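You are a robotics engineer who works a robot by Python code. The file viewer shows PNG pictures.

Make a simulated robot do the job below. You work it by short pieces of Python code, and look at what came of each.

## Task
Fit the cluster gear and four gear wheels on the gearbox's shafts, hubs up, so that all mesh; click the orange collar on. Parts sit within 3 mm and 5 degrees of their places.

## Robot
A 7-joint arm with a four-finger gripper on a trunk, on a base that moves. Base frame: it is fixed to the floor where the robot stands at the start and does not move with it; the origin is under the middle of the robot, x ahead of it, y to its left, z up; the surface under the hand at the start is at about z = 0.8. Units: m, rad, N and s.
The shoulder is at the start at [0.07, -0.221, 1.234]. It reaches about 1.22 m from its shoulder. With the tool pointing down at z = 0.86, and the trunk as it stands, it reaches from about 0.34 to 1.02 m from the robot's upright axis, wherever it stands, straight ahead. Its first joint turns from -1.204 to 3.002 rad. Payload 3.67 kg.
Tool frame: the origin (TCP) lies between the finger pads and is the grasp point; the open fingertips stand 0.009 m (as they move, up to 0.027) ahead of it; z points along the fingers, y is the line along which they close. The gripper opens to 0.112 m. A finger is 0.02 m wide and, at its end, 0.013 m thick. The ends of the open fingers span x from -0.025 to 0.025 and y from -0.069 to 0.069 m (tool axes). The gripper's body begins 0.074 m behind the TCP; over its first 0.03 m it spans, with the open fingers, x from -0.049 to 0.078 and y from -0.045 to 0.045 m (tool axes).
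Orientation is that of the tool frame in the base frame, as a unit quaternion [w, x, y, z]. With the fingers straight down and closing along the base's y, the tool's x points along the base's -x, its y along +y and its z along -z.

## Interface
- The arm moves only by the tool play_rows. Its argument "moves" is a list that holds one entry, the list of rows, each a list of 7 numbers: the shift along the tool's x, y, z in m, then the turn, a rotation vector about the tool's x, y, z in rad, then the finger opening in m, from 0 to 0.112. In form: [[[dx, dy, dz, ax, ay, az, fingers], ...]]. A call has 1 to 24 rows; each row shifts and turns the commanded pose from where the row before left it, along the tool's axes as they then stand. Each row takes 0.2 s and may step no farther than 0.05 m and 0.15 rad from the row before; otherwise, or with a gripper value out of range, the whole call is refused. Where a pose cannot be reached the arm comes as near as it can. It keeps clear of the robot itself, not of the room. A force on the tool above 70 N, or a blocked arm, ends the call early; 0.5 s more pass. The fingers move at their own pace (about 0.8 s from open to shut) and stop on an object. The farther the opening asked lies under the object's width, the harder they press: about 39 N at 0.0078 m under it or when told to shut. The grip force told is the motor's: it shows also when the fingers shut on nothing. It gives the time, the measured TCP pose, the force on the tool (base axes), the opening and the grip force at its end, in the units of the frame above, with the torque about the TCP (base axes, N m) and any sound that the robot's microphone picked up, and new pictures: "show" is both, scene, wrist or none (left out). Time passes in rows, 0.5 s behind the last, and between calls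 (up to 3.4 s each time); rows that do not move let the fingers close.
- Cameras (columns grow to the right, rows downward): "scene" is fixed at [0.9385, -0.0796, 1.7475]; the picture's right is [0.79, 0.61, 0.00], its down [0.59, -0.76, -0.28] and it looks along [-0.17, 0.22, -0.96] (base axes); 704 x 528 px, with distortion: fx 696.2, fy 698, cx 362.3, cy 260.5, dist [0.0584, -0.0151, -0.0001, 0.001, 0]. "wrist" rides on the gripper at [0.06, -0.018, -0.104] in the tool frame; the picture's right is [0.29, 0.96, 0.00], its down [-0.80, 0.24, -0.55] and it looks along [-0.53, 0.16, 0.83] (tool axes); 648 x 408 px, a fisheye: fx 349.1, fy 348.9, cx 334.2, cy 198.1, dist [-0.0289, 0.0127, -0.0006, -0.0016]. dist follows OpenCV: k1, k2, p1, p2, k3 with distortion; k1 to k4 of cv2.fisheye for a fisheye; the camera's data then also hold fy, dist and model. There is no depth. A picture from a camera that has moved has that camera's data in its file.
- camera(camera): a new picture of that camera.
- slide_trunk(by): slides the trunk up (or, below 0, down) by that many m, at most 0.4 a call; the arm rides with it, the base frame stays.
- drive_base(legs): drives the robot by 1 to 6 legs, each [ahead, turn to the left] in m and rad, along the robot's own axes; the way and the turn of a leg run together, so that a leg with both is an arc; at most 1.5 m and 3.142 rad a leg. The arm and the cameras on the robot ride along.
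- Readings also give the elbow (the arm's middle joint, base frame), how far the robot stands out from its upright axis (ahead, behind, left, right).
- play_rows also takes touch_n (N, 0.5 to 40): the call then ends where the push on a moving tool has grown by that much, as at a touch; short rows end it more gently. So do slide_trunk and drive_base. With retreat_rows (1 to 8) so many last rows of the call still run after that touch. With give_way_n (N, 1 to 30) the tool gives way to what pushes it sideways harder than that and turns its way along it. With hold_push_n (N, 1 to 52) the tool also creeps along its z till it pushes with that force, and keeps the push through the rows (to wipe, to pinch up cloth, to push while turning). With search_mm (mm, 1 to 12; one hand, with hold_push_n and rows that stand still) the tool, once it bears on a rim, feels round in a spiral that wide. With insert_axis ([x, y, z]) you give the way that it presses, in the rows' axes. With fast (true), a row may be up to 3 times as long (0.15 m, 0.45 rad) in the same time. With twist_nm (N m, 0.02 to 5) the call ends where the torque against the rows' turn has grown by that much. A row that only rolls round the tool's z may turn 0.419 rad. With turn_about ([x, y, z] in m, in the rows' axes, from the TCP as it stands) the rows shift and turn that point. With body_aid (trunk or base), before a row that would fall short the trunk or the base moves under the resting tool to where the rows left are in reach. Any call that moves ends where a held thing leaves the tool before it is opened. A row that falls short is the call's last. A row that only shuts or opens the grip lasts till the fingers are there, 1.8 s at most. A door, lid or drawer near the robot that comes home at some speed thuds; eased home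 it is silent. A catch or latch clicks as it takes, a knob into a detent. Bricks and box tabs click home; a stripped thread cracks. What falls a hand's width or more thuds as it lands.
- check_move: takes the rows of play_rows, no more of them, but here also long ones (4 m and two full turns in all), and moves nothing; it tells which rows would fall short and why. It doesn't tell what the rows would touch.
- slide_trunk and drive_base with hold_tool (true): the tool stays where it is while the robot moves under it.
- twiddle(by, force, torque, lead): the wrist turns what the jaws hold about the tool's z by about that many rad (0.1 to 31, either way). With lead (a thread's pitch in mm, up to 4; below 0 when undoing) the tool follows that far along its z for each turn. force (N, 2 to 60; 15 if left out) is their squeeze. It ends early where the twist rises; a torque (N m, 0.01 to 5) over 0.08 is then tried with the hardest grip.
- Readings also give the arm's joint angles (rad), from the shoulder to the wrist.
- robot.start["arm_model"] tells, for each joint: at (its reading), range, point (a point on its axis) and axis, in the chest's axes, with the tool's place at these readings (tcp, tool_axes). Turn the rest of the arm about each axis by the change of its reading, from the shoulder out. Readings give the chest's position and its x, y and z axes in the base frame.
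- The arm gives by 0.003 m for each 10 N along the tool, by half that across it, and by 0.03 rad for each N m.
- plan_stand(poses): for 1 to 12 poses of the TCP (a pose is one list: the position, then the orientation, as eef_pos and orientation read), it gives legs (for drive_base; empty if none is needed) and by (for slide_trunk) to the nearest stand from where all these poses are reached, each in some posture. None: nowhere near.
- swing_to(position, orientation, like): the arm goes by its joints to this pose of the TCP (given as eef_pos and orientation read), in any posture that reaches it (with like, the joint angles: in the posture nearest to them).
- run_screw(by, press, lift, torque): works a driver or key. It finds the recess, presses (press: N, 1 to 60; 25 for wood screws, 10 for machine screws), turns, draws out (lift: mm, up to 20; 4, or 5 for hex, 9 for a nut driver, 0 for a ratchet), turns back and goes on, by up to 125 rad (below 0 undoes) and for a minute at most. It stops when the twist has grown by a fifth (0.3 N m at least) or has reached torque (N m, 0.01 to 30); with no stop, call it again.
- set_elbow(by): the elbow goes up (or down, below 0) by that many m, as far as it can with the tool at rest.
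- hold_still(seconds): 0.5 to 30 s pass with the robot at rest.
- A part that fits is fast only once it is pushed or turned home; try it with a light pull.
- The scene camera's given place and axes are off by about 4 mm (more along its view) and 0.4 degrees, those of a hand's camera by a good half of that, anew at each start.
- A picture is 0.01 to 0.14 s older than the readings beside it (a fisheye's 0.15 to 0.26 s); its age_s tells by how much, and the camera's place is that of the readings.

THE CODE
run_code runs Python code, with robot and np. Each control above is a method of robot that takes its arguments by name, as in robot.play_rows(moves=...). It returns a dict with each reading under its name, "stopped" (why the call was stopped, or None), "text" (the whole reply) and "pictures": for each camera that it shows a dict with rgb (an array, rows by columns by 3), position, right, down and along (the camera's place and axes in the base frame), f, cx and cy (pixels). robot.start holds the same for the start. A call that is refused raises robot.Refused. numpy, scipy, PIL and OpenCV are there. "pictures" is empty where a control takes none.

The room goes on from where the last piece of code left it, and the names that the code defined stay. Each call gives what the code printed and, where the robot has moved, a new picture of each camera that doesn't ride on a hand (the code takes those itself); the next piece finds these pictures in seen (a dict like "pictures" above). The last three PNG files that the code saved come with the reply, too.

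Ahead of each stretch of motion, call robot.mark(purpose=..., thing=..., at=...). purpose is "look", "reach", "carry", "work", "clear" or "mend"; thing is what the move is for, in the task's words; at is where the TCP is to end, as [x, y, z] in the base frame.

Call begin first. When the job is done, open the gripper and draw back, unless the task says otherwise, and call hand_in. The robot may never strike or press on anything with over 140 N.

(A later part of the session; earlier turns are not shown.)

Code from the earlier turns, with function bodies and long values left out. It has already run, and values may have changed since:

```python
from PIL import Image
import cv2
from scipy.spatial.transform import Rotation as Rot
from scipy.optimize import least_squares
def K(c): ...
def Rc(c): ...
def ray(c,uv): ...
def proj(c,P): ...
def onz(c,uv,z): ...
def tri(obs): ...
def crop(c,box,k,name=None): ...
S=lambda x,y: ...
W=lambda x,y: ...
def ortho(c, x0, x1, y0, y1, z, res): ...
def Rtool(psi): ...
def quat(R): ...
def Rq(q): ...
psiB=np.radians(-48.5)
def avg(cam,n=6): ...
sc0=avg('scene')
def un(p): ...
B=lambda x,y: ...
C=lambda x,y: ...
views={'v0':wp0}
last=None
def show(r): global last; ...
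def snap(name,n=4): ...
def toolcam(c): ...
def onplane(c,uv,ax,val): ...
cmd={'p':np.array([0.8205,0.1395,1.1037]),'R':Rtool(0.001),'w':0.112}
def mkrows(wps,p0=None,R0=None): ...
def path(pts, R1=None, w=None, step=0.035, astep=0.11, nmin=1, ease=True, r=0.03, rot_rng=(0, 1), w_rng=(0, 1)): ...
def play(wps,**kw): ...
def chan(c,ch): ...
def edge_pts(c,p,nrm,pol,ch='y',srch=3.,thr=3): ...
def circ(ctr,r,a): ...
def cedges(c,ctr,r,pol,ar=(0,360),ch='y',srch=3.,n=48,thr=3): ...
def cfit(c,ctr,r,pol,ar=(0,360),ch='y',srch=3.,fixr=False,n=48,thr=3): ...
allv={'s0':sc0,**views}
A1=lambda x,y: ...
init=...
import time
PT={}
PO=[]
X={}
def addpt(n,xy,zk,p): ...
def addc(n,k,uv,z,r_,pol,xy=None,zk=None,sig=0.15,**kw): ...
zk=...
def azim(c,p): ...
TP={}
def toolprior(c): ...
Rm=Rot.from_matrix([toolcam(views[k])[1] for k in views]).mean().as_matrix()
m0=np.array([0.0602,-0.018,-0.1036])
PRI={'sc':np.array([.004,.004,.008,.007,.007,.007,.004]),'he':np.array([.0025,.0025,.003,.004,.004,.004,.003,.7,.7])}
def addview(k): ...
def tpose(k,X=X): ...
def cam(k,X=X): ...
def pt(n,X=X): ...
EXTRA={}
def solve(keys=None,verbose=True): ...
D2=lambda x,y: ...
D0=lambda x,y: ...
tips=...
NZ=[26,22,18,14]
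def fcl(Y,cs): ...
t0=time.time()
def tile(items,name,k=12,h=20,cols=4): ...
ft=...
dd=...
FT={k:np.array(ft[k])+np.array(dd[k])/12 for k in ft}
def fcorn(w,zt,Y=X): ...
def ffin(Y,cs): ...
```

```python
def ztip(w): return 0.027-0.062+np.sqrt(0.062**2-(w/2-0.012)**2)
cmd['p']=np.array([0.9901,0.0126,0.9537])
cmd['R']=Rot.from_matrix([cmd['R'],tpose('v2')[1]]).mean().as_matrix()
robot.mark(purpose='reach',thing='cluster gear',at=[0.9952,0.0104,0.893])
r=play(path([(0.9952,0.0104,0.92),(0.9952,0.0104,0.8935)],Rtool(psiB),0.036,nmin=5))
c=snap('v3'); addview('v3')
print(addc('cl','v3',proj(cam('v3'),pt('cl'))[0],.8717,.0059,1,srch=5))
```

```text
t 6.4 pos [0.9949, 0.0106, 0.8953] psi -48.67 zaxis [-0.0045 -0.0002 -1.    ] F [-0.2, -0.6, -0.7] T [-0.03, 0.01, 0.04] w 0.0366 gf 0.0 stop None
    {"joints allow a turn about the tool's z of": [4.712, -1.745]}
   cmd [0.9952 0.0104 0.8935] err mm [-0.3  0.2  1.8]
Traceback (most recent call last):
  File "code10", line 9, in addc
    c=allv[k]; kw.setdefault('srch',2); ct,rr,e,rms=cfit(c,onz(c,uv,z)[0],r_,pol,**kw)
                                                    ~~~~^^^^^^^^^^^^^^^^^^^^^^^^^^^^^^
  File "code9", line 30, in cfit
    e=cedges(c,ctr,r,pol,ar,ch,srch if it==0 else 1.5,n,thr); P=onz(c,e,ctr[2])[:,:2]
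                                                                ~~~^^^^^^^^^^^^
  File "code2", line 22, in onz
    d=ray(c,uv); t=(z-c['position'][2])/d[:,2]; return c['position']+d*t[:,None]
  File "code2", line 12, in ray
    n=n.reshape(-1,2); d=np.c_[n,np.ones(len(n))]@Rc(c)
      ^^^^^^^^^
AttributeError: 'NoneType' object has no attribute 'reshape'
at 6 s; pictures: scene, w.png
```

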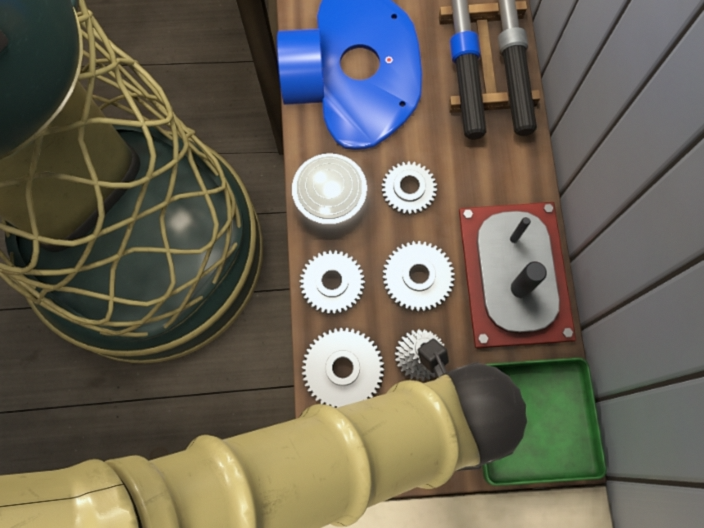

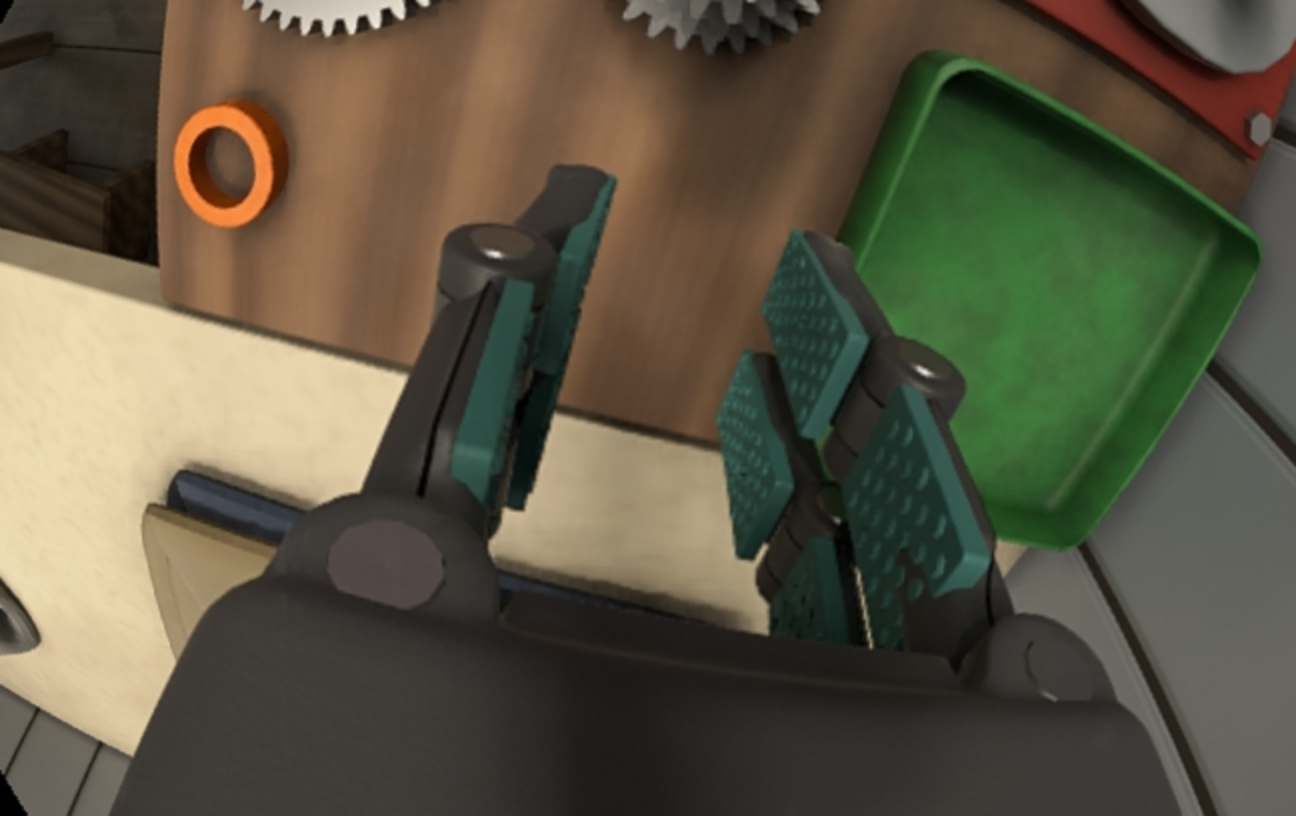

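```python
print(last['text'])
sc1=avg('scene'); allv['s1']=sc1
crop(sc1,(375,310,475,410),10,'a.png')
c2=avg('wrist'); print(np.abs(c2['f32']-views['v3']['f32'])[:40,300:420].mean())
crop(c2,(290,0,430,50),8,'b.png')
d=np.abs(sc1['f32']-sc0['f32']).mean(2); Image.fromarray(np.clip(d*4,0,255).astype(np.uint8)).save('c.png')
def addpred(n,k,r_,pol,**kw): 
    return addc(n,k,proj(cam(k),pt(n))[0],pt(n)[2],r_,pol,**kw)
print(addpred('coli','v3',.014,1,srch=3),addpred('colo','v3',.0208,-1,srch=3),addpred('b4','v3',.006,-1,srch=3,sig=.4))
```

```text
t: 6.4
eef_pos: [0.9949, 0.0106, 0.8953]
orientation: [-0.002, 0.412, 0.911, -0.001]
contact_force: [-0.2, -0.6, -0.7]
ft_torque: [-0.03, 0.01, 0.04]
width: 0.0366
gripper_force: 0.0
joint angles: [1.96, 0.18, 0.726, 1.531, 2.117, 0.888, -1.318]
elbow: [0.7559, -0.2915, 1.4058]
joints allow a turn about the tool's z of: [4.712, -1.745]
trunk travel left (down, up): [-0.682, 0.158]
robot x, y, heading: [0.1978, 0.0012, -0.004]
stands out: [0.864, 0.28, 0.3, 0.381]
chest position: [0.1988, -0.001, 1.2352]
chest axes: [[1.0, -0.0014, -0.0001], [0.0014, 1.0, 0.0003], [0.0001, -0.0003, 1.0]]
0.78489584
(array([ 0.8979, -0.0966,  0.8097]), np.float64(27.98), 48, np.float64(0.08)) (array([ 0.898 , -0.0964,  0.8097]), np.float64(41.01), 48, np.float64(0.14)) (array([1.0598, 0.2134, 0.8109]), np.float64(11.75), 48, np.float64(0.23))
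at 6 s; pictures: a.png, b.png, c.png
```

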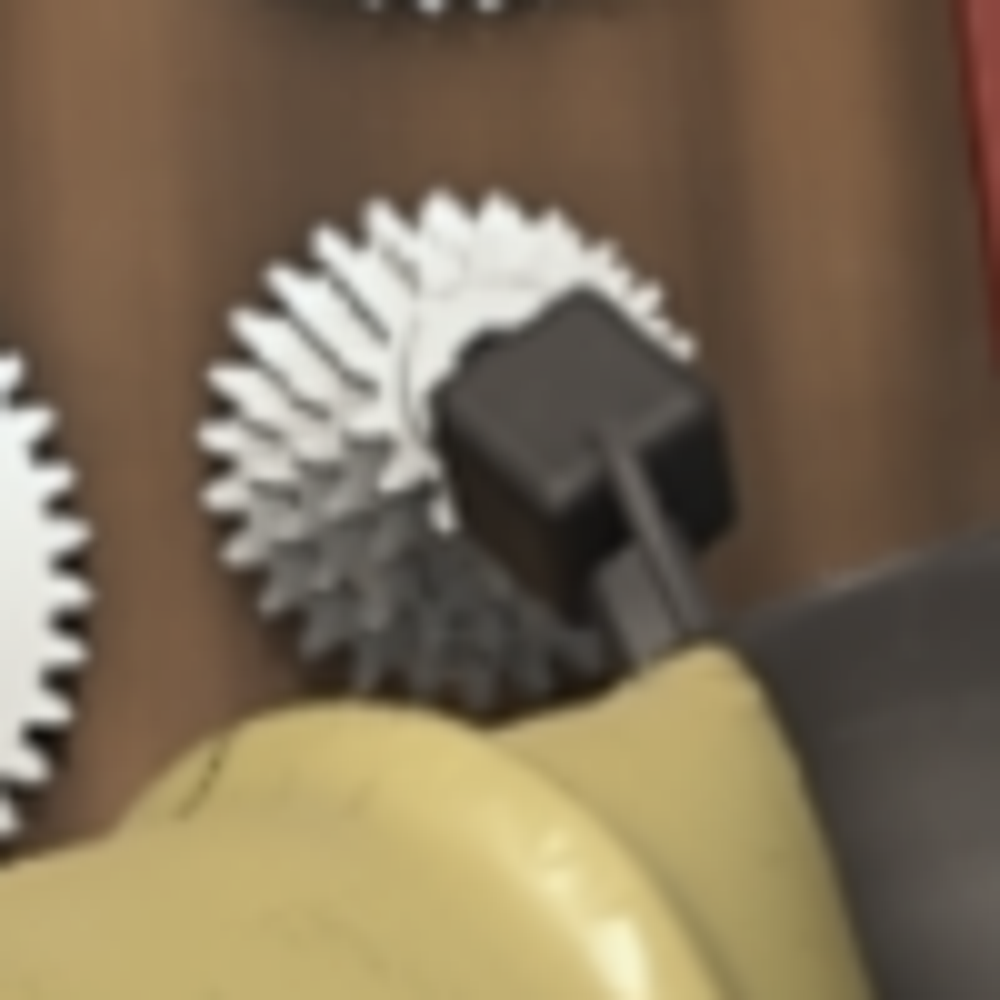

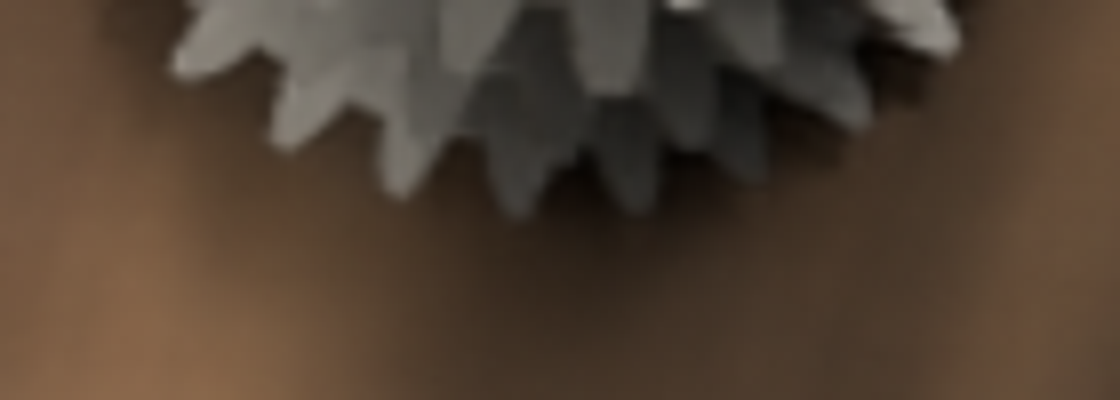

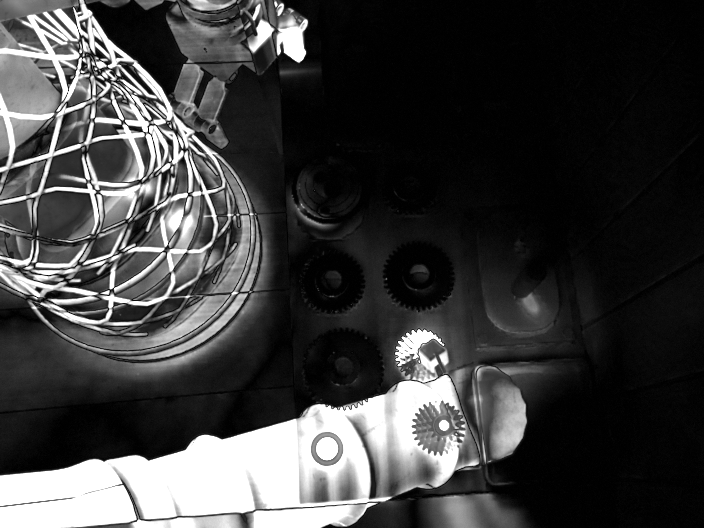

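```python
solve(verbose=['t_v3','he','z_cl','z_hub'])
print(tpose('v3'))
E=lambda x,y:(375+(x+.5)/10-.5,310+(y+.5)/10-.5)
uv=[E(*p) for p in [(220,556),(201,496),(198,434),(207,373),(230,316),(266,267),(314,227),(372,200),(435,189),(497,192),(557,211),(257,612),(300,655),(357,690)]]
P=onz(cam('s1'),uv,X['clg'][1])[:,:2]
o=least_squares(lambda x:np.linalg.norm(P-x[:2],axis=1)-.0348,[.92,.07]); Q=P-o.x[:2]; print(o.x,o.fun*1e3,np.degrees(np.arctan2(Q[:,1],Q[:,0])).round(1))
clnew=o.x[:2].copy()
F=lambda x,y:(290+(x+.5)/8-.5,(y+.5)/8-.5)
P=onz(cam('v3'),[F(*p) for p in [(176,74),(281,150),(397,198),(517,217),(639,212),(757,180)]],X['clg'][1])[:,:2]; Q=P-clnew
print(np.linalg.norm(Q,axis=1),np.degrees(np.arctan2(Q[:,1],Q[:,0])).round(1))
```

```text
cost 32.064012108761766 n 272 p 87
z_hub [0.8176] +- [1.]
z_cl [0.8725] +- [1.1]
he [ 0.0023 -0.0014 -0.0025 -0.0012  0.0007  0.0009 -0.0016  0.0455  0.2525] +- [  0.4   0.3   0.8   2.    2.    1.5   2.3 616.5 623.2]
t_v3 [ 0.0006 -0.0001 -0.0001  0.     -0.0005  0.0007] +- [0.4 0.4 0.4 1.4 1.5 1.1]
(array([0.9951, 0.0108, 0.895 ]), array([[-0.6618,  0.7497, -0.004 ],
       [ 0.7497,  0.6618,  0.0006],
       [ 0.0031, -0.0026, -1.    ]]))
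[0.9207 0.0732] [ 0.1809  0.0749 -0.2179 -0.1454 -0.0342  0.0155  0.095   0.107   0.016   0.1152  0.0301 -0.029   0.0634  0.1744] [-118.3 -131.9 -145.5 -159.3 -173.   173.4  159.3  145.   130.7  117.   103.1 -103.8  -90.7  -76.3]
[0.0458 0.0471 0.0479 0.0478 0.0474 0.0463] [-66.7 -55.9 -45.7 -36.  -26.1 -15.9]
at 6 s; pictures: none, as the robot has not moved
```

```python
robot.mark(purpose='reach',thing='cluster gear',at=[0.9207,0.0732,0.893])
cmd['p']=cmd['p']+np.array([0,0,0.0006])
r=play(path([(0.975,0.027,0.928),(0.9207,0.0732,0.928),(0.9207,0.0732,0.906)],Rtool(psiB),0.036,nmin=6,r=0.02))
c=snap('v4'); addview('v4')
print(addc('cl2','v4',proj(cam('v4'),np.r_[clnew,.8725])[0],.8725,.0059,1,zk='cl',srch=5))
```

```text
t 8.1 pos [0.9206, 0.0737, 0.9075] psi -48.67 zaxis [-0.0018  0.0008 -1.    ] F [0.2, 0.6, -0.1] T [-0.02, -0.01, 0.0] w 0.0366 gf 0.0 stop None
    {"joints allow a turn about the tool's z of": [4.538, -1.92]}
   cmd [0.9207 0.0732 0.906 ] err mm [-0.1  0.5  1.5]
(array([0.9223, 0.0736, 0.8725]), np.float64(12.23), 48, np.float64(0.1))
at 8 s; pictures: scene, w.png
```

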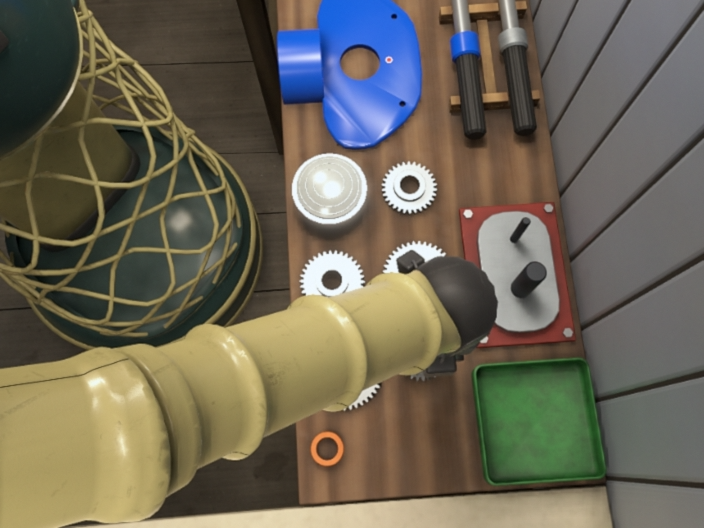

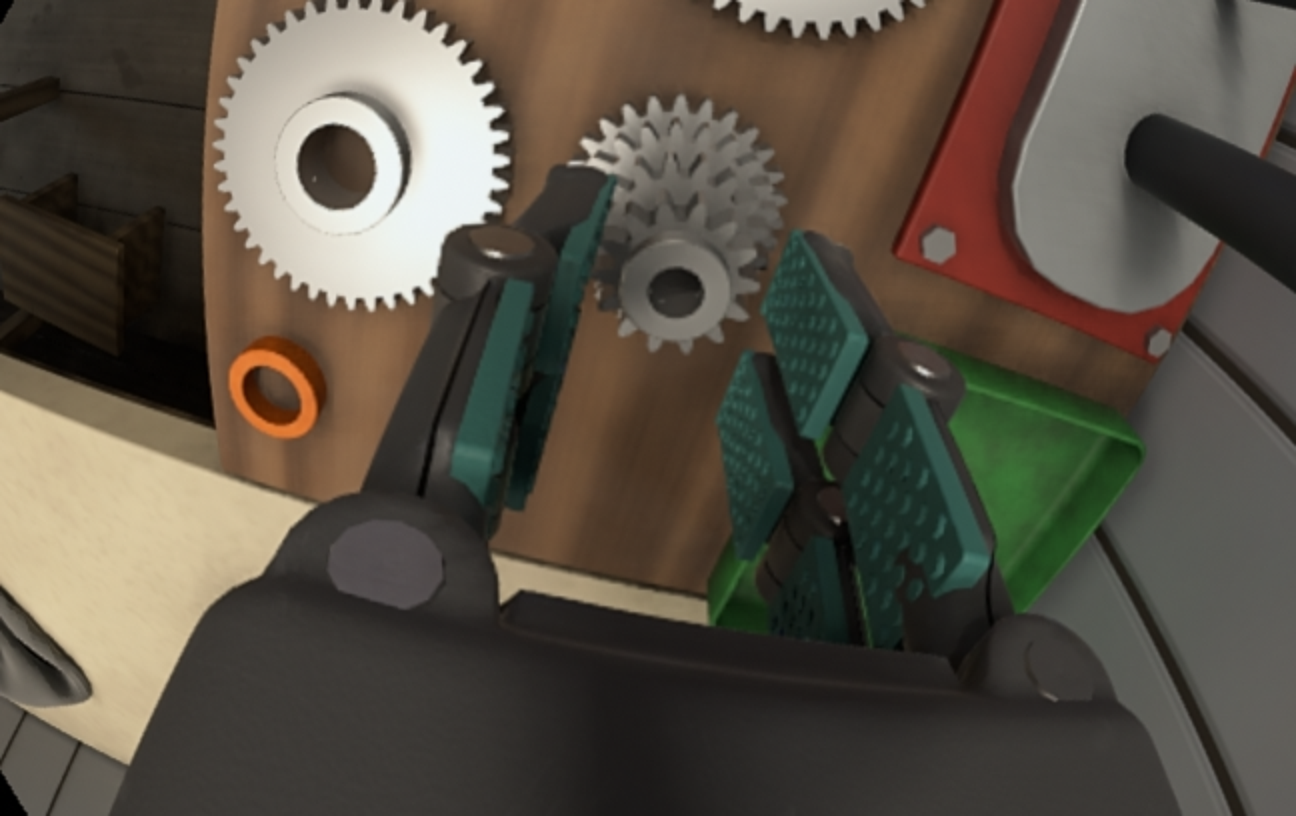

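```python
k='v4'
print(addpred('coli',k,.014,1,srch=3),addpred('colo',k,.0208,-1,srch=3),addpred('b4',k,.006,-1,srch=3,sig=.4),addpred('b2',k,.006,-1,srch=3,sig=.3),addpred('g4',k,.0137,1,srch=4))
a=azim(cam(k),pt('Sb')); print(addpred('Sb',k,.0135,1,ar=(a-80,a+80),srch=4,sig=.4))
# centre of stage 0 in the scene picture
X['z_st0']=np.array([X['clg'][1]]); PT['cl2b']=('cl2','st0'); PO.append(('cl2b','s1',proj(cam('s1'),np.r_[clnew,X['clg'][1]])[0],0.2))
EXTRA['st0']=lambda Y,cs:(Y['z_st0']-Y['clg'][1])/1e-4
solve(verbose=['t_v4','he','z_cl','z_hub','xy_cl2','clg','z_deck','xy_S','xy_T','z_St','z_Tt'])
p,R=tpose(k); print(p,R,R.T@(pt('cl2')-p),pt('cl2')-p)
print(cfit(cam(k),pt('cl2'),.0118,-1,ar=(60,200)),)
```

```text
(array([ 0.8976, -0.0956,  0.8104]), np.float64(27.85), 48, np.float64(0.1)) (array([ 0.8975, -0.0953,  0.8104]), np.float64(41.11), 48, np.float64(0.18)) (array([1.0591, 0.2147, 0.8116]), np.float64(11.87), 48, np.float64(0.25)) (array([0.9751, 0.1404, 0.8116]), np.float64(11.71), 48, np.float64(0.25)) (array([ 0.8515, -0.0032,  0.8176]), np.float64(27.77), 48, np.float64(0.09))
(array([0.9758, 0.2236, 0.8212]), np.float64(27.08), 48, np.float64(0.08))
cost 37.72041224293643 n 295 p 96
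z_hub [0.8178] +- [0.9]
z_cl [0.8732] +- [1.]
xy_S [0.9753 0.226 ] +- [0.7 0.6]
z_deck [0.8215] +- [1.1]
xy_T [0.9297 0.2784] +- [0.7 0.7]
z_St [0.9051] +- [1.3]
z_Tt [0.8954] +- [1.4]
he [ 0.0022 -0.0015 -0.0022 -0.0018  0.0008  0.0006 -0.0023 -0.0291  0.2622] +- [  0.4   0.3   0.8   1.9   1.9   1.4   2.2 611.2 616.8]
clg [0.0347 0.8092 0.0199 0.8656 2.2915] +- [0.1 1.1 0.2 1.1 2.6]
t_v4 [ 0.0004 -0.0008 -0.0005 -0.0005 -0.0007  0.0009] +- [0.3 0.3 0.3 1.2 1.4 0.9]
xy_cl2 [0.9209 0.0736] +- [0.5 0.4]
[0.9207 0.0726 0.9065] [[-0.662   0.7495 -0.0005]
 [ 0.7495  0.662  -0.0006]
 [-0.0001 -0.0008 -1.    ]] [0.0007 0.0009 0.0333] [ 0.0002  0.0011 -0.0333]
(array([0.9202, 0.0738, 0.8732]), np.float64(0.012017316164862069), array([[364.2781, 144.2789],
       [364.2606, 143.0192],
       [364.2534, 141.7506],
       [364.157 , 140.4786],
       [363.9488, 139.2143],
       [363.1562, 138.1011],
       [362.7554, 136.9024],
       [362.5225, 135.6275],
       [362.0869, 134.4083],
       [361.3478, 133.3292],
       [360.9199, 132.067 ],
       [360.0967, 131.0293],
       [359.4167, 129.8816],
       [358.6789, 128.7489],
       [357.6927, 127.8159],
       [356.7192, 126.8662],
       [355.6578, 126.0024],
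       [354.4893, 125.2693],
       [353.1782, 124.7524],
       [352.0792, 123.9314],
       [350.7635, 123.4654],
       [349.4141, 123.1016],
       [348.2558, 122.3288],
       [346.8116, 122.2471],
       [345.4577, 121.9895],
       [344.2521, 121.1909],
       [343.1143, 119.8118],
       [341.7208, 119.3458],
       [340.2642, 119.2195],
       [338.8046, 119.1553],
       [337.3447, 119.1819],
       [335.8869, 119.165 ],
       [334.4271, 119.1993],
       [332.9658, 119.2774],
       [331.4957, 119.357 ],
       [330.2187, 120.3341],
       [328.8091, 120.5958],
       [327.3834, 120.8357],
       [326.1623, 121.6438],
       [324.8673, 122.1999],
       [323.4445, 122.4962],
       [322.3601, 123.443 ],
       [321.107 , 124.0617],
       [320.0603, 124.9812],
       [318.8849, 125.7036],
       [317.8847, 126.6366],
       [316.8359, 127.5021],
       [315.9264, 128.4996]]), np.float64(0.17592512425943235))
at 8 s; pictures: none, as the robot has not moved
```

```python
cmd['p']=tpose('v4')[0].copy()
robot.mark(purpose='reach',thing='cluster gear',at=[0.9209,0.0736,0.8934])
w=path([(0.9209,0.0736,0.8934)],nmin=2); w+= [(w[-1][0],w[-1][1],0.036),(w[-1][0],w[-1][1],0.0125)]
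r=play(w)
c=snap('v5'); addview('v5')
for z in(.019,.020,.021): print(cfit(cam('v5T'),[0,0,z],.006,1,srch=5)[:2])
```

```text
t 9.7 pos [0.9212, 0.0757, 0.895] psi -48.41 zaxis [ 0.0008  0.0018 -1.    ] F [-0.5, 0.4, 1.7] T [-0.01, -0.05, 0.02] w 0.0209 gf 32.3 stop None
    {'mean force': [0.08, -0.06, 1.13], "joints allow a turn about the tool's z of": [4.538, -1.92]}
   cmd [0.9209 0.0736 0.8934] err mm [0.3 2.1 1.6]
(array([ 0.0011, -0.0004,  0.019 ]), np.float64(0.006124091009659527))
(array([ 0.0006, -0.0003,  0.02  ]), np.float64(0.006173114634610386))
(array([ 0.0001, -0.0001,  0.021 ]), np.float64(0.006222136106443375))
at 10 s; pictures: scene, w.png
```

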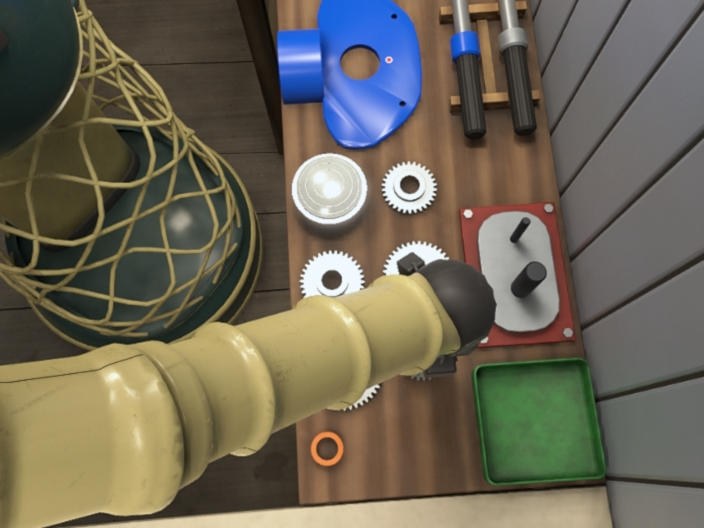

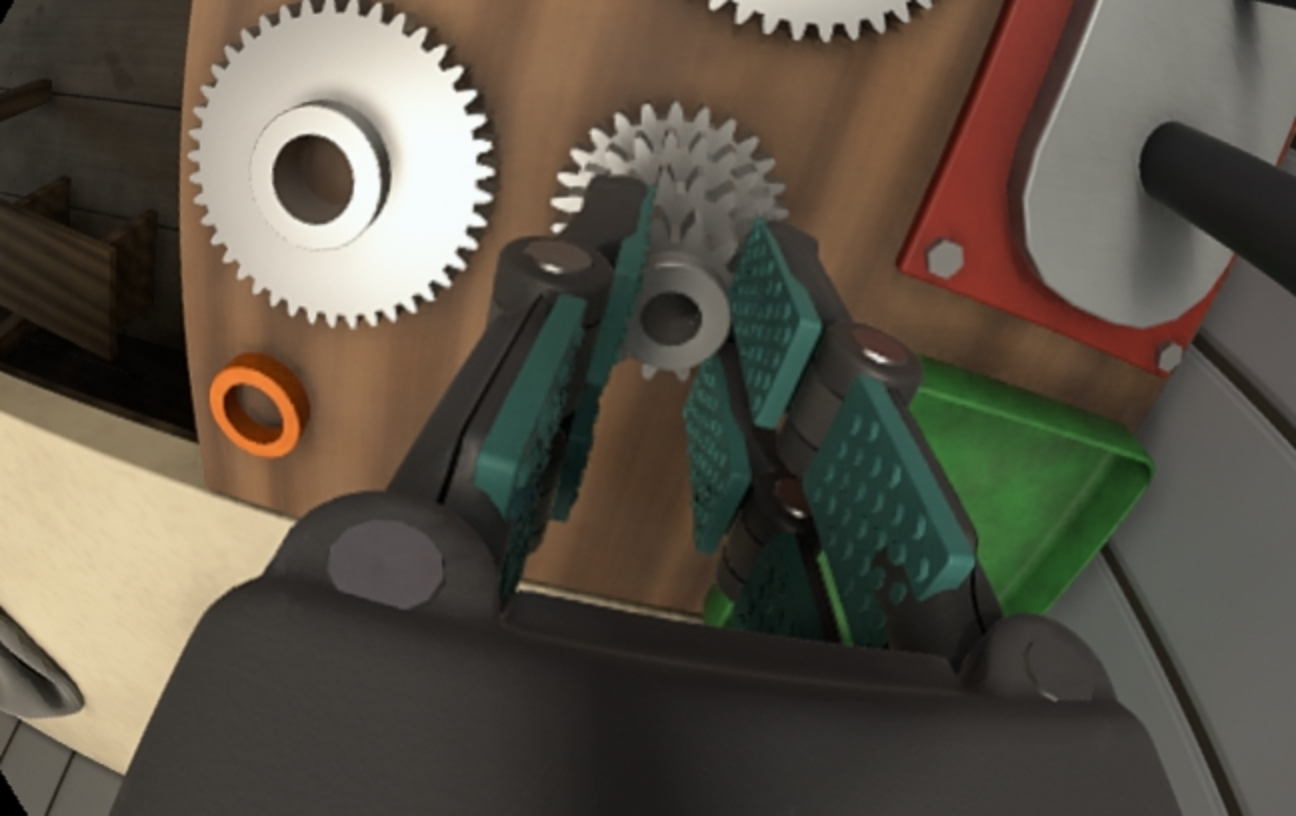

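```python
k='v5'
print(addpred('coli',k,.014,1,srch=3),addpred('colo',k,.0208,-1,srch=3),addpred('b4',k,.006,-1,srch=3,sig=.4),addpred('b2',k,.006,-1,srch=3,sig=.3),addpred('g4',k,.0137,1,srch=4))
a=azim(cam(k),pt('Sb')); print(addpred('Sb',k,.0135,1,ar=(a-80,a+80),srch=4,sig=.4))
solve(verbose=['t_v5','xy_S','xy_T','z_Tt']); print(tpose(k))
cmd['p']=0.5*(cmd['p']+tpose(k)[0])
T=pt('Tt')
robot.mark(purpose='carry',thing='cluster gear',at=[float(T[0]),float(T[1]),0.917])
r=play(path([(0.921,0.075,1.025),(T[0],T[1],1.025),(T[0],T[1],0.998)],r=[0.06,0.02],step=0.026))
c=snap('v6'); addview('v6')
print(cfit(cam('v6T'),[0,0,.021],.006,1,srch=5)[:2])
```

```text
(array([ 0.8986, -0.0959,  0.8106]), np.float64(27.9), 48, np.float64(0.15)) (array([ 0.8984, -0.0955,  0.8106]), np.float64(41.24), 48, np.float64(0.18)) (array([1.0604, 0.2147, 0.8118]), np.float64(11.82), 48, np.float64(0.24)) (array([0.9763, 0.1404, 0.8118]), np.float64(11.87), 48, np.float64(0.24)) (array([ 0.8525, -0.0033,  0.8178]), np.float64(27.9), 48, np.float64(0.08))
(array([0.977 , 0.2236, 0.8215]), np.float64(27.16), 48, np.float64(0.08))
cost 41.656556664461085 n 313 p 102
xy_S [0.9753 0.2262] +- [0.6 0.6]
xy_T [0.9296 0.2785] +- [0.7 0.7]
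z_Tt [0.8956] +- [1.3]
t_v5 [ 0.     -0.0007 -0.0004  0.      0.0001 -0.0008] +- [0.3 0.3 0.3 1.1 1.4 0.9]
(array([0.9216, 0.0745, 0.8945]), array([[-0.6624,  0.7492,  0.0012],
       [ 0.7492,  0.6624,  0.0022],
       [ 0.0008,  0.0023, -1.    ]]))
t 13.4 pos [0.93, 0.2788, 0.9991] psi -48.41 zaxis [-0.0018  0.0008 -1.    ] F [0.7, 0.5, -6.0] T [0.01, 0.02, 0.05] w 0.0209 gf 32.3 stop None
    {"joints allow a turn about the tool's z of": [1.571, -1.92]}
   cmd [0.9296 0.2785 0.998 ] err mm [0.3706 0.2609 1.1   ]
(array([ 0.0001, -0.0002,  0.021 ]), np.float64(0.006203974176821994))
at 13 s; pictures: scene, w.png
```

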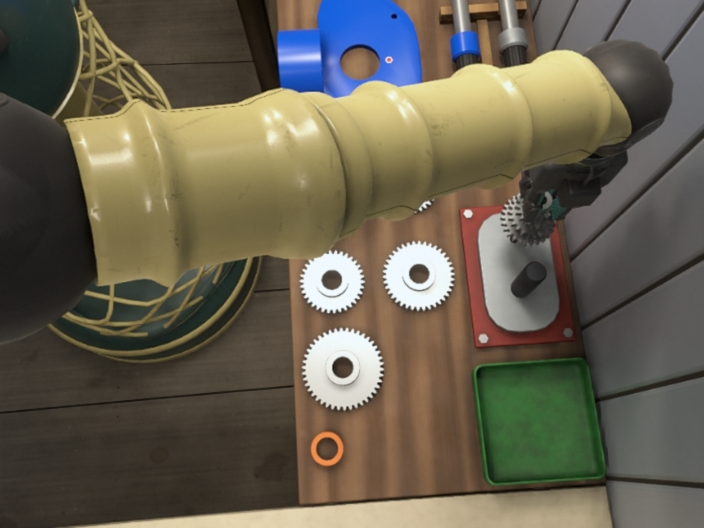

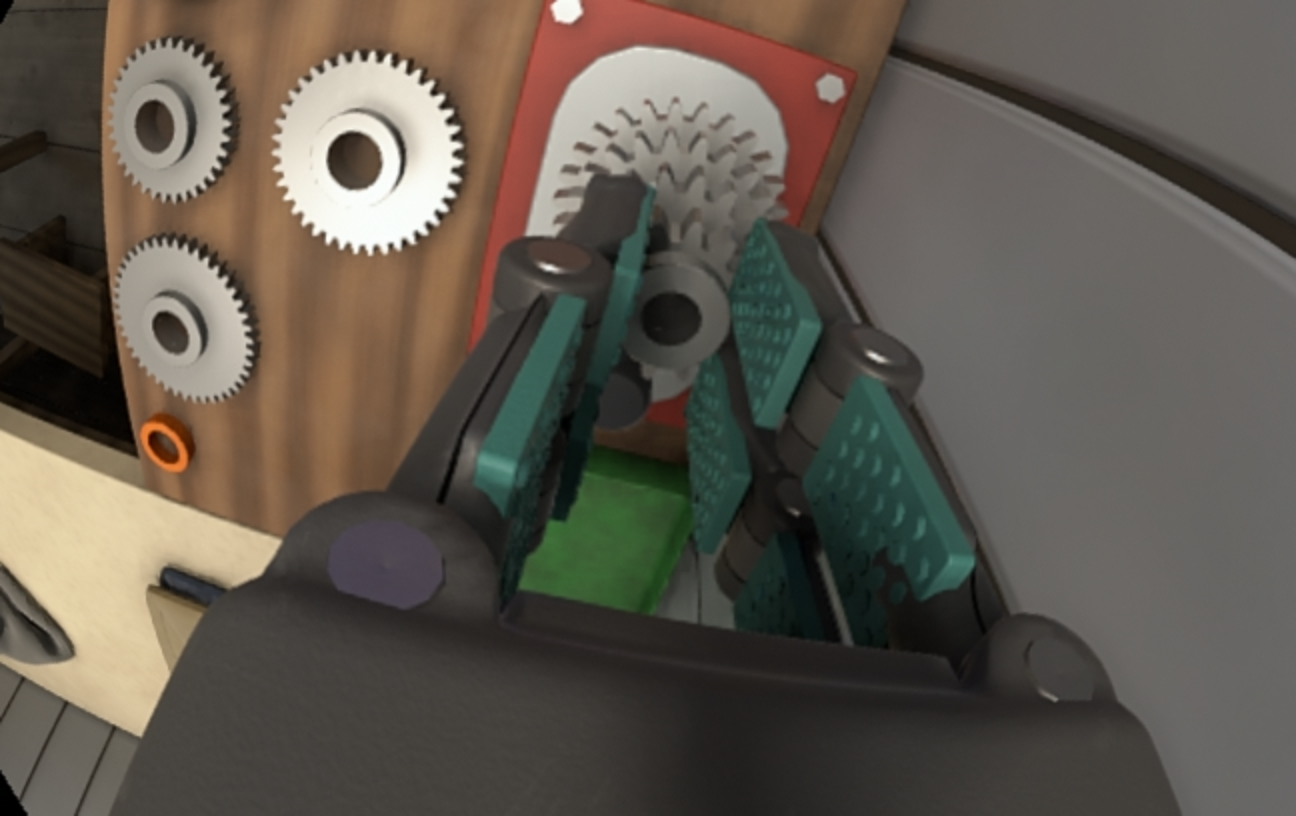

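```python
k='v6'
print(addpred('coli',k,.014,1,srch=2,sig=.25),addpred('b1',k,.006,-1,srch=3,sig=.4),addpred('b3',k,.006,-1,srch=3,sig=.3))
for g in('g2','g3','g4'): print(addpred(g,k,.0137,1,srch=3))
print(addpred('St',k,.0135,1,ar=(-80,50),srch=3,sig=.5,ch='r'))
solve(verbose=['t_v6','xy_S','xy_T','z_Tt','z_St','z_deck','he','z_hub']); p,R=tpose(k); print(p,R); print('T in tool',R.T@(pt('Tt')-p))
bs=np.array([pt(b) for b in('b1','b2','b3','b4')]); print(un(bs),un(pt('Tt')),un(pt('St')),un(bs.mean(0)))
def gearpoly(n,ph,m=.0025,wt=.0006,wr=.00225):
    rp=n*m/2; pts=[]
    for i in range(n):
        a=ph+2*np.pi*i/n; e=np.array([np.cos(a),np.sin(a)]); t=np.array([-e[1],e[0]])
        for r_,h in[(rp-1.25*m,-wr),(rp,-.00165),(rp+m,-wt),(rp+m,wt),(rp,.00165),(rp-1.25*m,wr)]: pts.append(e*r_+t*h)
    return np.array(pts)
def overlay(c,polys,box,k,name=None,gam=1):
    a=np.clip(255*(c['f32']/255)**gam,0,255).astype(np.uint8)
    im=np.array(crop(a,box,k)).copy()
    for i,P in enumerate(polys):
        uv=(proj(c,P)-box[:2]+.5)*k-.5; cv2.polylines(im,[np.round(uv*16).astype(np.int32)],True,[(255,0,0),(0,160,255),(0,220,0),(255,0,255)][i%4],1,cv2.LINE_AA,4)
    if name: Image.fromarray(im).save(name)
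    return im
def g3d(n,ph,ctr): P=gearpoly(n,ph); return np.c_[P,np.zeros(len(P))]+ctr
Image.fromarray(np.vstack([overlay(cam(k+'T'),[g3d(26,0.0,[0,0,.085])],(265,40,405,125),9) for k in('v5','v6')])).save('a.png')
allv['s2']=avg('scene')
overlay(cam('s2'),[g3d(26,0,[0,0,.085])@R.T+p],(490,180,570,260),12,'b.png');
```

```text
(array([ 0.898 , -0.0968,  0.8107]), np.float64(27.6), 48, np.float64(0.2)) (array([0.8595, 0.2731, 0.8118]), np.float64(12.12), 28, np.float64(0.27)) (array([0.9441, 0.3479, 0.8118]), np.float64(11.84), 48, np.float64(0.27))
(array([0.7679, 0.0807, 0.8178]), np.float64(27.89), 48, np.float64(0.11))
(array([0.8568, 0.1594, 0.8178]), np.float64(27.77), 48, np.float64(0.15))
(array([ 0.8518, -0.004 ,  0.8178]), np.float64(27.75), 48, np.float64(0.19))
(array([0.9748, 0.2253, 0.9052]), np.float64(29.82), 38, np.float64(0.28))
cost 47.42274933026122 n 333 p 108
z_hub [0.818] +- [0.8]
xy_S [0.9747 0.2261] +- [0.5 0.4]
z_deck [0.8221] +- [1.]
xy_T [0.9293 0.2784] +- [0.6 0.5]
z_St [0.9046] +- [1.]
z_Tt [0.8959] +- [1.3]
he [ 0.002  -0.0016 -0.0023 -0.0025  0.0012  0.0001 -0.0022  0.0772  0.5608] +- [  0.4   0.2   0.7   1.8   1.8   1.4   1.8 597.3 608.3]
t_v6 [ 0.0002  0.0001 -0.0002  0.0011  0.0003 -0.0001] +- [0.4 0.4 0.4 1.2 1.3 0.9]
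[0.9298 0.2784 0.9987] [[-0.6634  0.7483 -0.0022]
 [ 0.7483  0.6634  0.0024]
 [ 0.0032 -0.     -1.    ]]
T in tool [-0.     -0.0004  0.1028]
[[0.3618 0.824  0.8118]
 [0.5393 0.8236 0.8118]
 [0.3619 0.9379 0.8118]
 [0.5393 0.9374 0.8118]] [0.4073 0.8805 0.8959] [0.4766 0.8798 0.9046] [0.4506 0.8807 0.8118]
at 13 s; pictures: a.png, b.png
```

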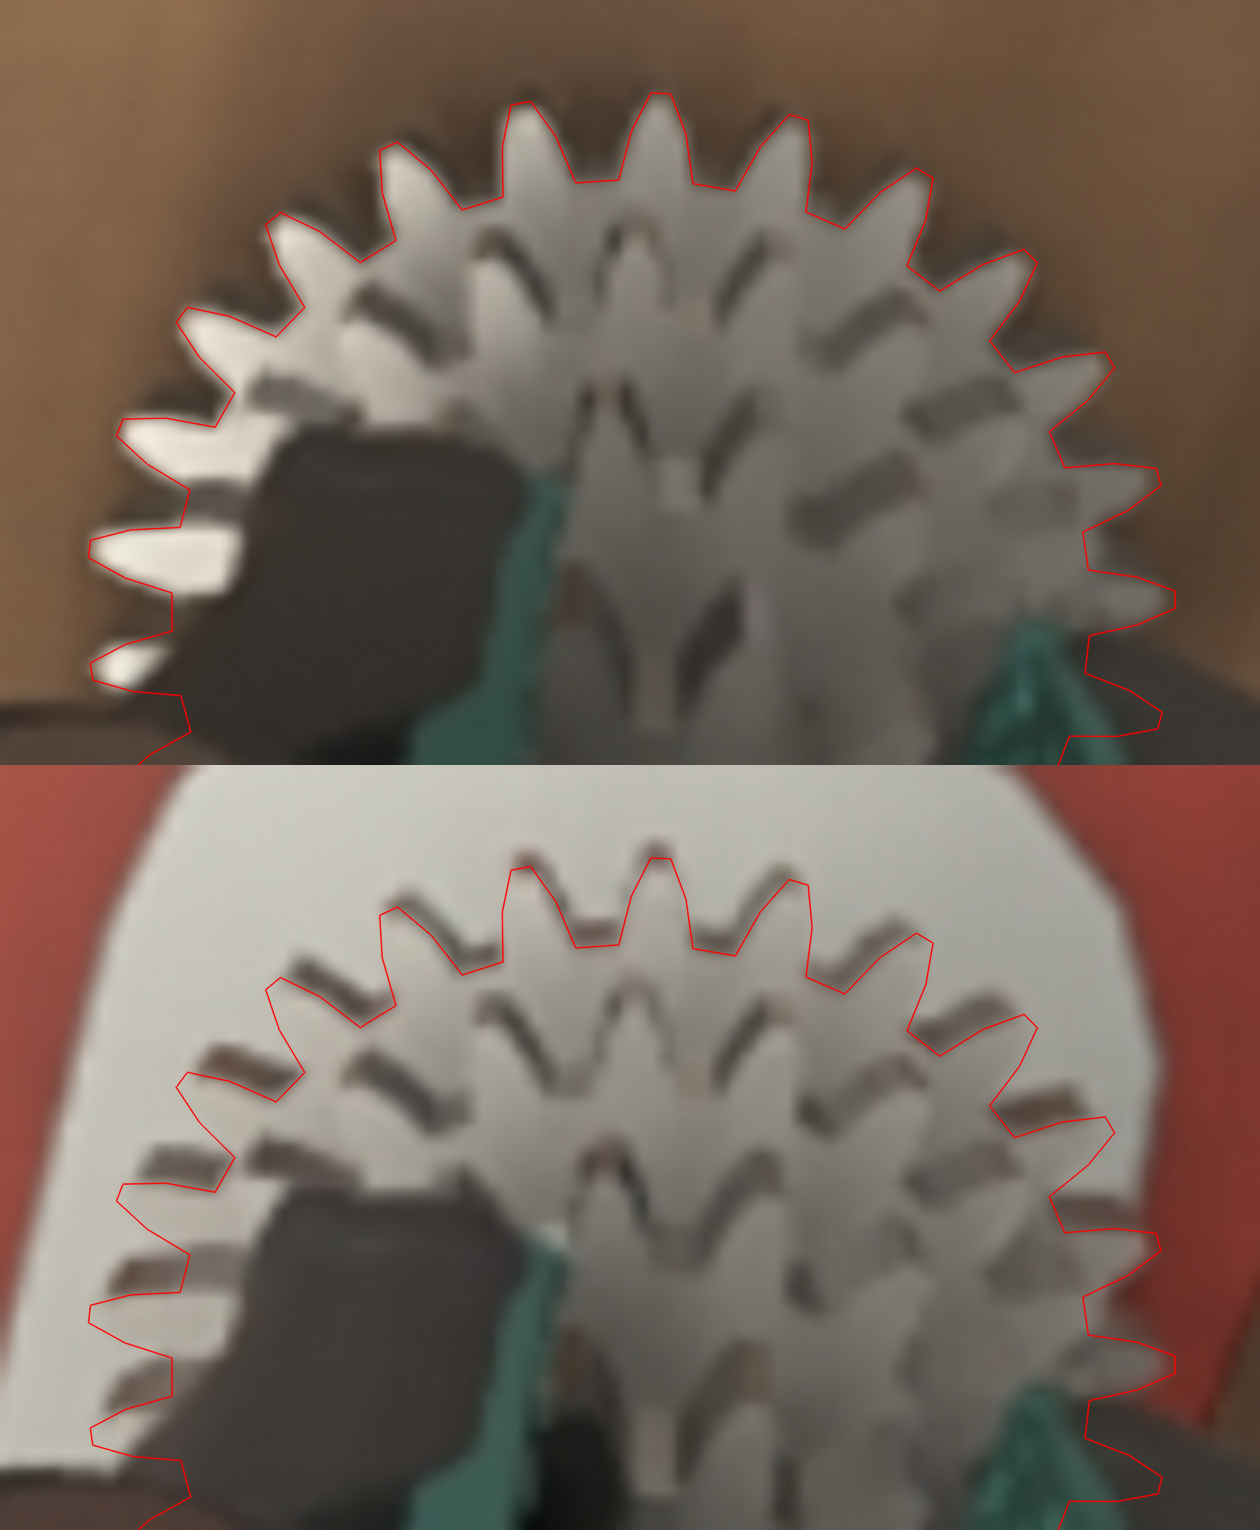

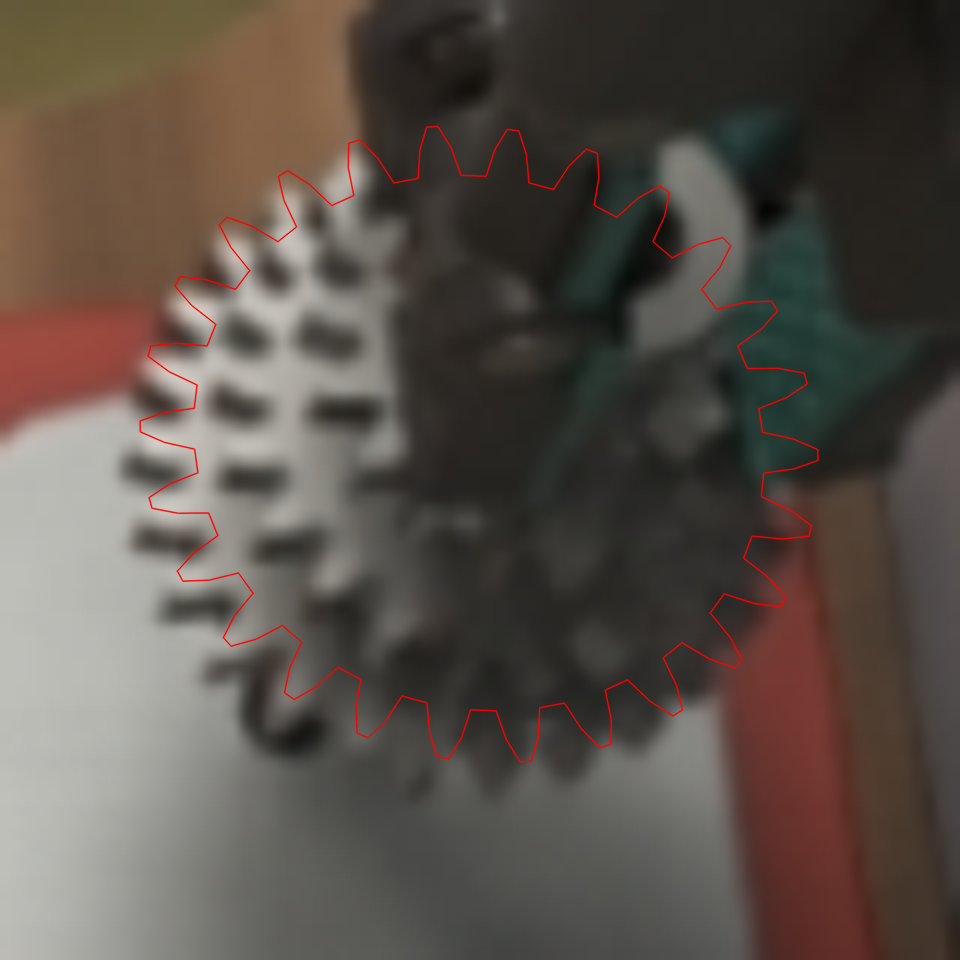

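```python
cmd['p']=tpose('v6')[0].copy()
T=pt('Tt')
robot.mark(purpose='carry',thing='cluster gear',at=[float(T[0]),float(T[1]),0.9165])
zs=list(np.arange(0.9952,0.984,-0.0035))+list(np.arange(0.980,0.919,-0.005))+[0.918,0.9165,0.915,0.9135]
w=[(np.array([T[0]+.0002,T[1],z]),cmd['R'],cmd['w']) for z in zs]; print(len(w))
r=play(w,touch_n=7)
c=snap('v7'); addview('v7')
print(cfit(cam('v7T'),[0,0,.021],.006,1,srch=5)[:2])
```

```text
21
t 17.1 pos [0.9298, 0.279, 0.9336] psi -48.41 zaxis [-0.0016 -0.0036 -1.    ] F [-3.3, 0.5, -5.3] T [0.04, 0.07, -0.02] w 0.0209 gf 32.3 stop stopped in row 16: the force on the tool changed by as much as was asked; the commanded pose now lies on the row's line, as far along as the tool got
    {"joints allow a turn about the tool's z of": [1.571, -1.92], 'stopped in row 16': "the force on the tool changed by as much as was asked; the commanded pose now lies on the row's line, as far along as the tool got"}
   cmd [0.9295 0.2784 0.9135] err mm [ 0.2784  0.5747 20.1   ]
(array([ 0.0001, -0.0002,  0.021 ]), np.float64(0.006160963374491017))
at 17 s; pictures: scene, w.png
```

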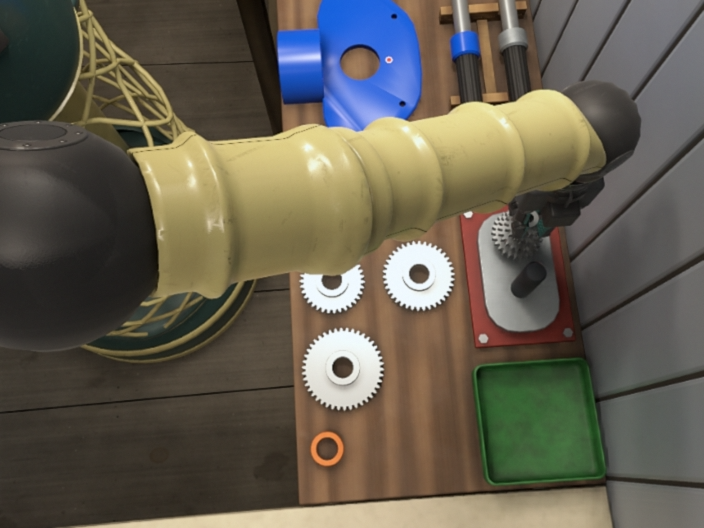

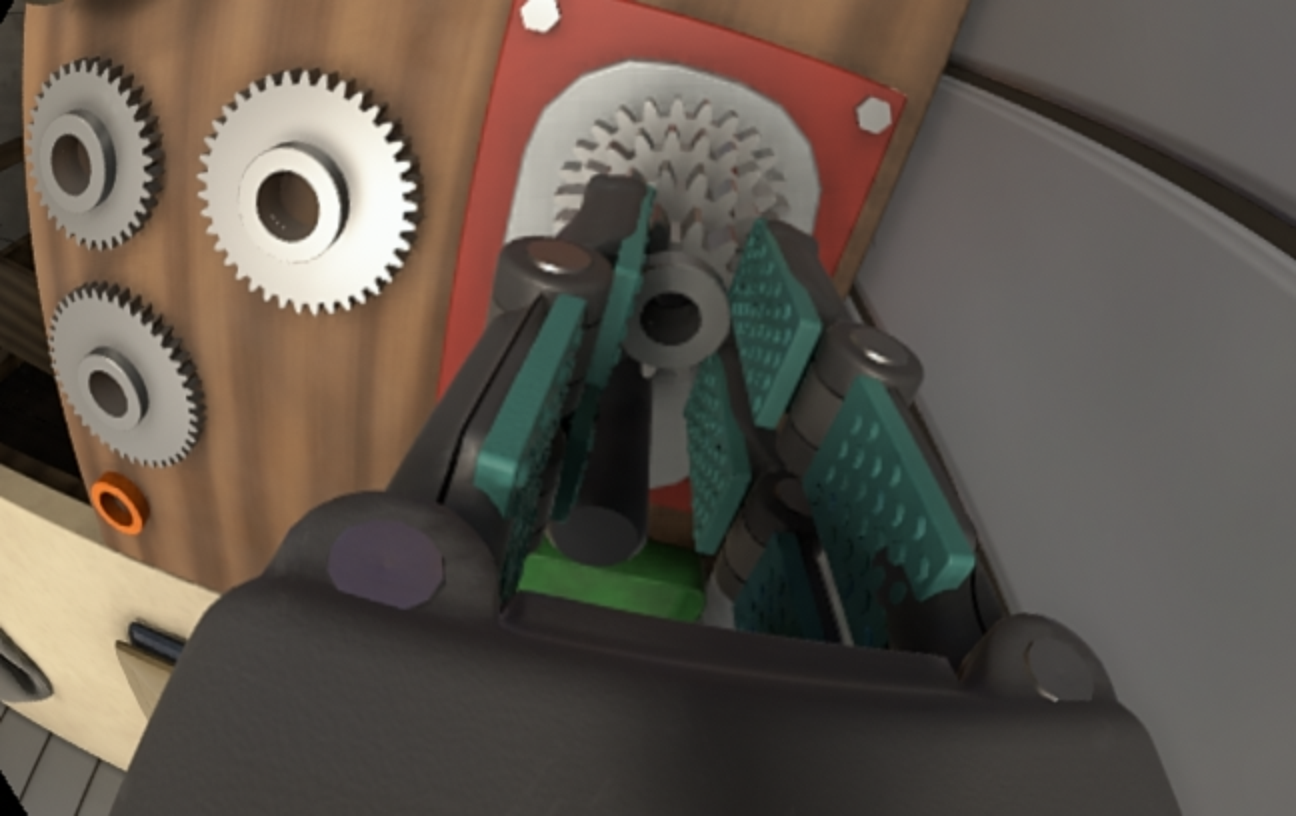

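```python
cmd['p']=np.array([cmd['p'][0],cmd['p'][1],0.9336])
q=cmd['p']+[-0.0007,0,0]
w=[(np.array([q[0],q[1],z]),cmd['R'],cmd['w']) for z in (0.930,0.9255,0.921,0.9185,0.917,0.9155,0.914,0.913)]
r=play(w,touch_n=10)
c=snap('v8'); addview('v8')
print(cfit(cam('v8T'),[0,0,.021],.006,1,srch=5)[:2])
```

```text
t 19.4 pos [0.9302, 0.2791, 0.9161] psi -48.41 zaxis [ 0.0002 -0.0045 -1.    ] F [-1.0, 0.7, -4.7] T [-0.05, 0.02, -0.02] w 0.0209 gf 32.4 stop stopped in row 8: the force on the tool changed by as much as was asked; the commanded pose now lies on the row's line, as far along as the tool got
    {"joints allow a turn about the tool's z of": [1.571, -1.92], 'stopped in row 8': "the force on the tool changed by as much as was asked; the commanded pose now lies on the row's line, as far along as the tool got"}
   cmd [0.9288 0.2784 0.913 ] err mm [1.3784 0.6747 3.1   ]
(array([ 0.0001, -0.0002,  0.021 ]), np.float64(0.006194690964851239))
at 19 s; pictures: scene, w.png
```

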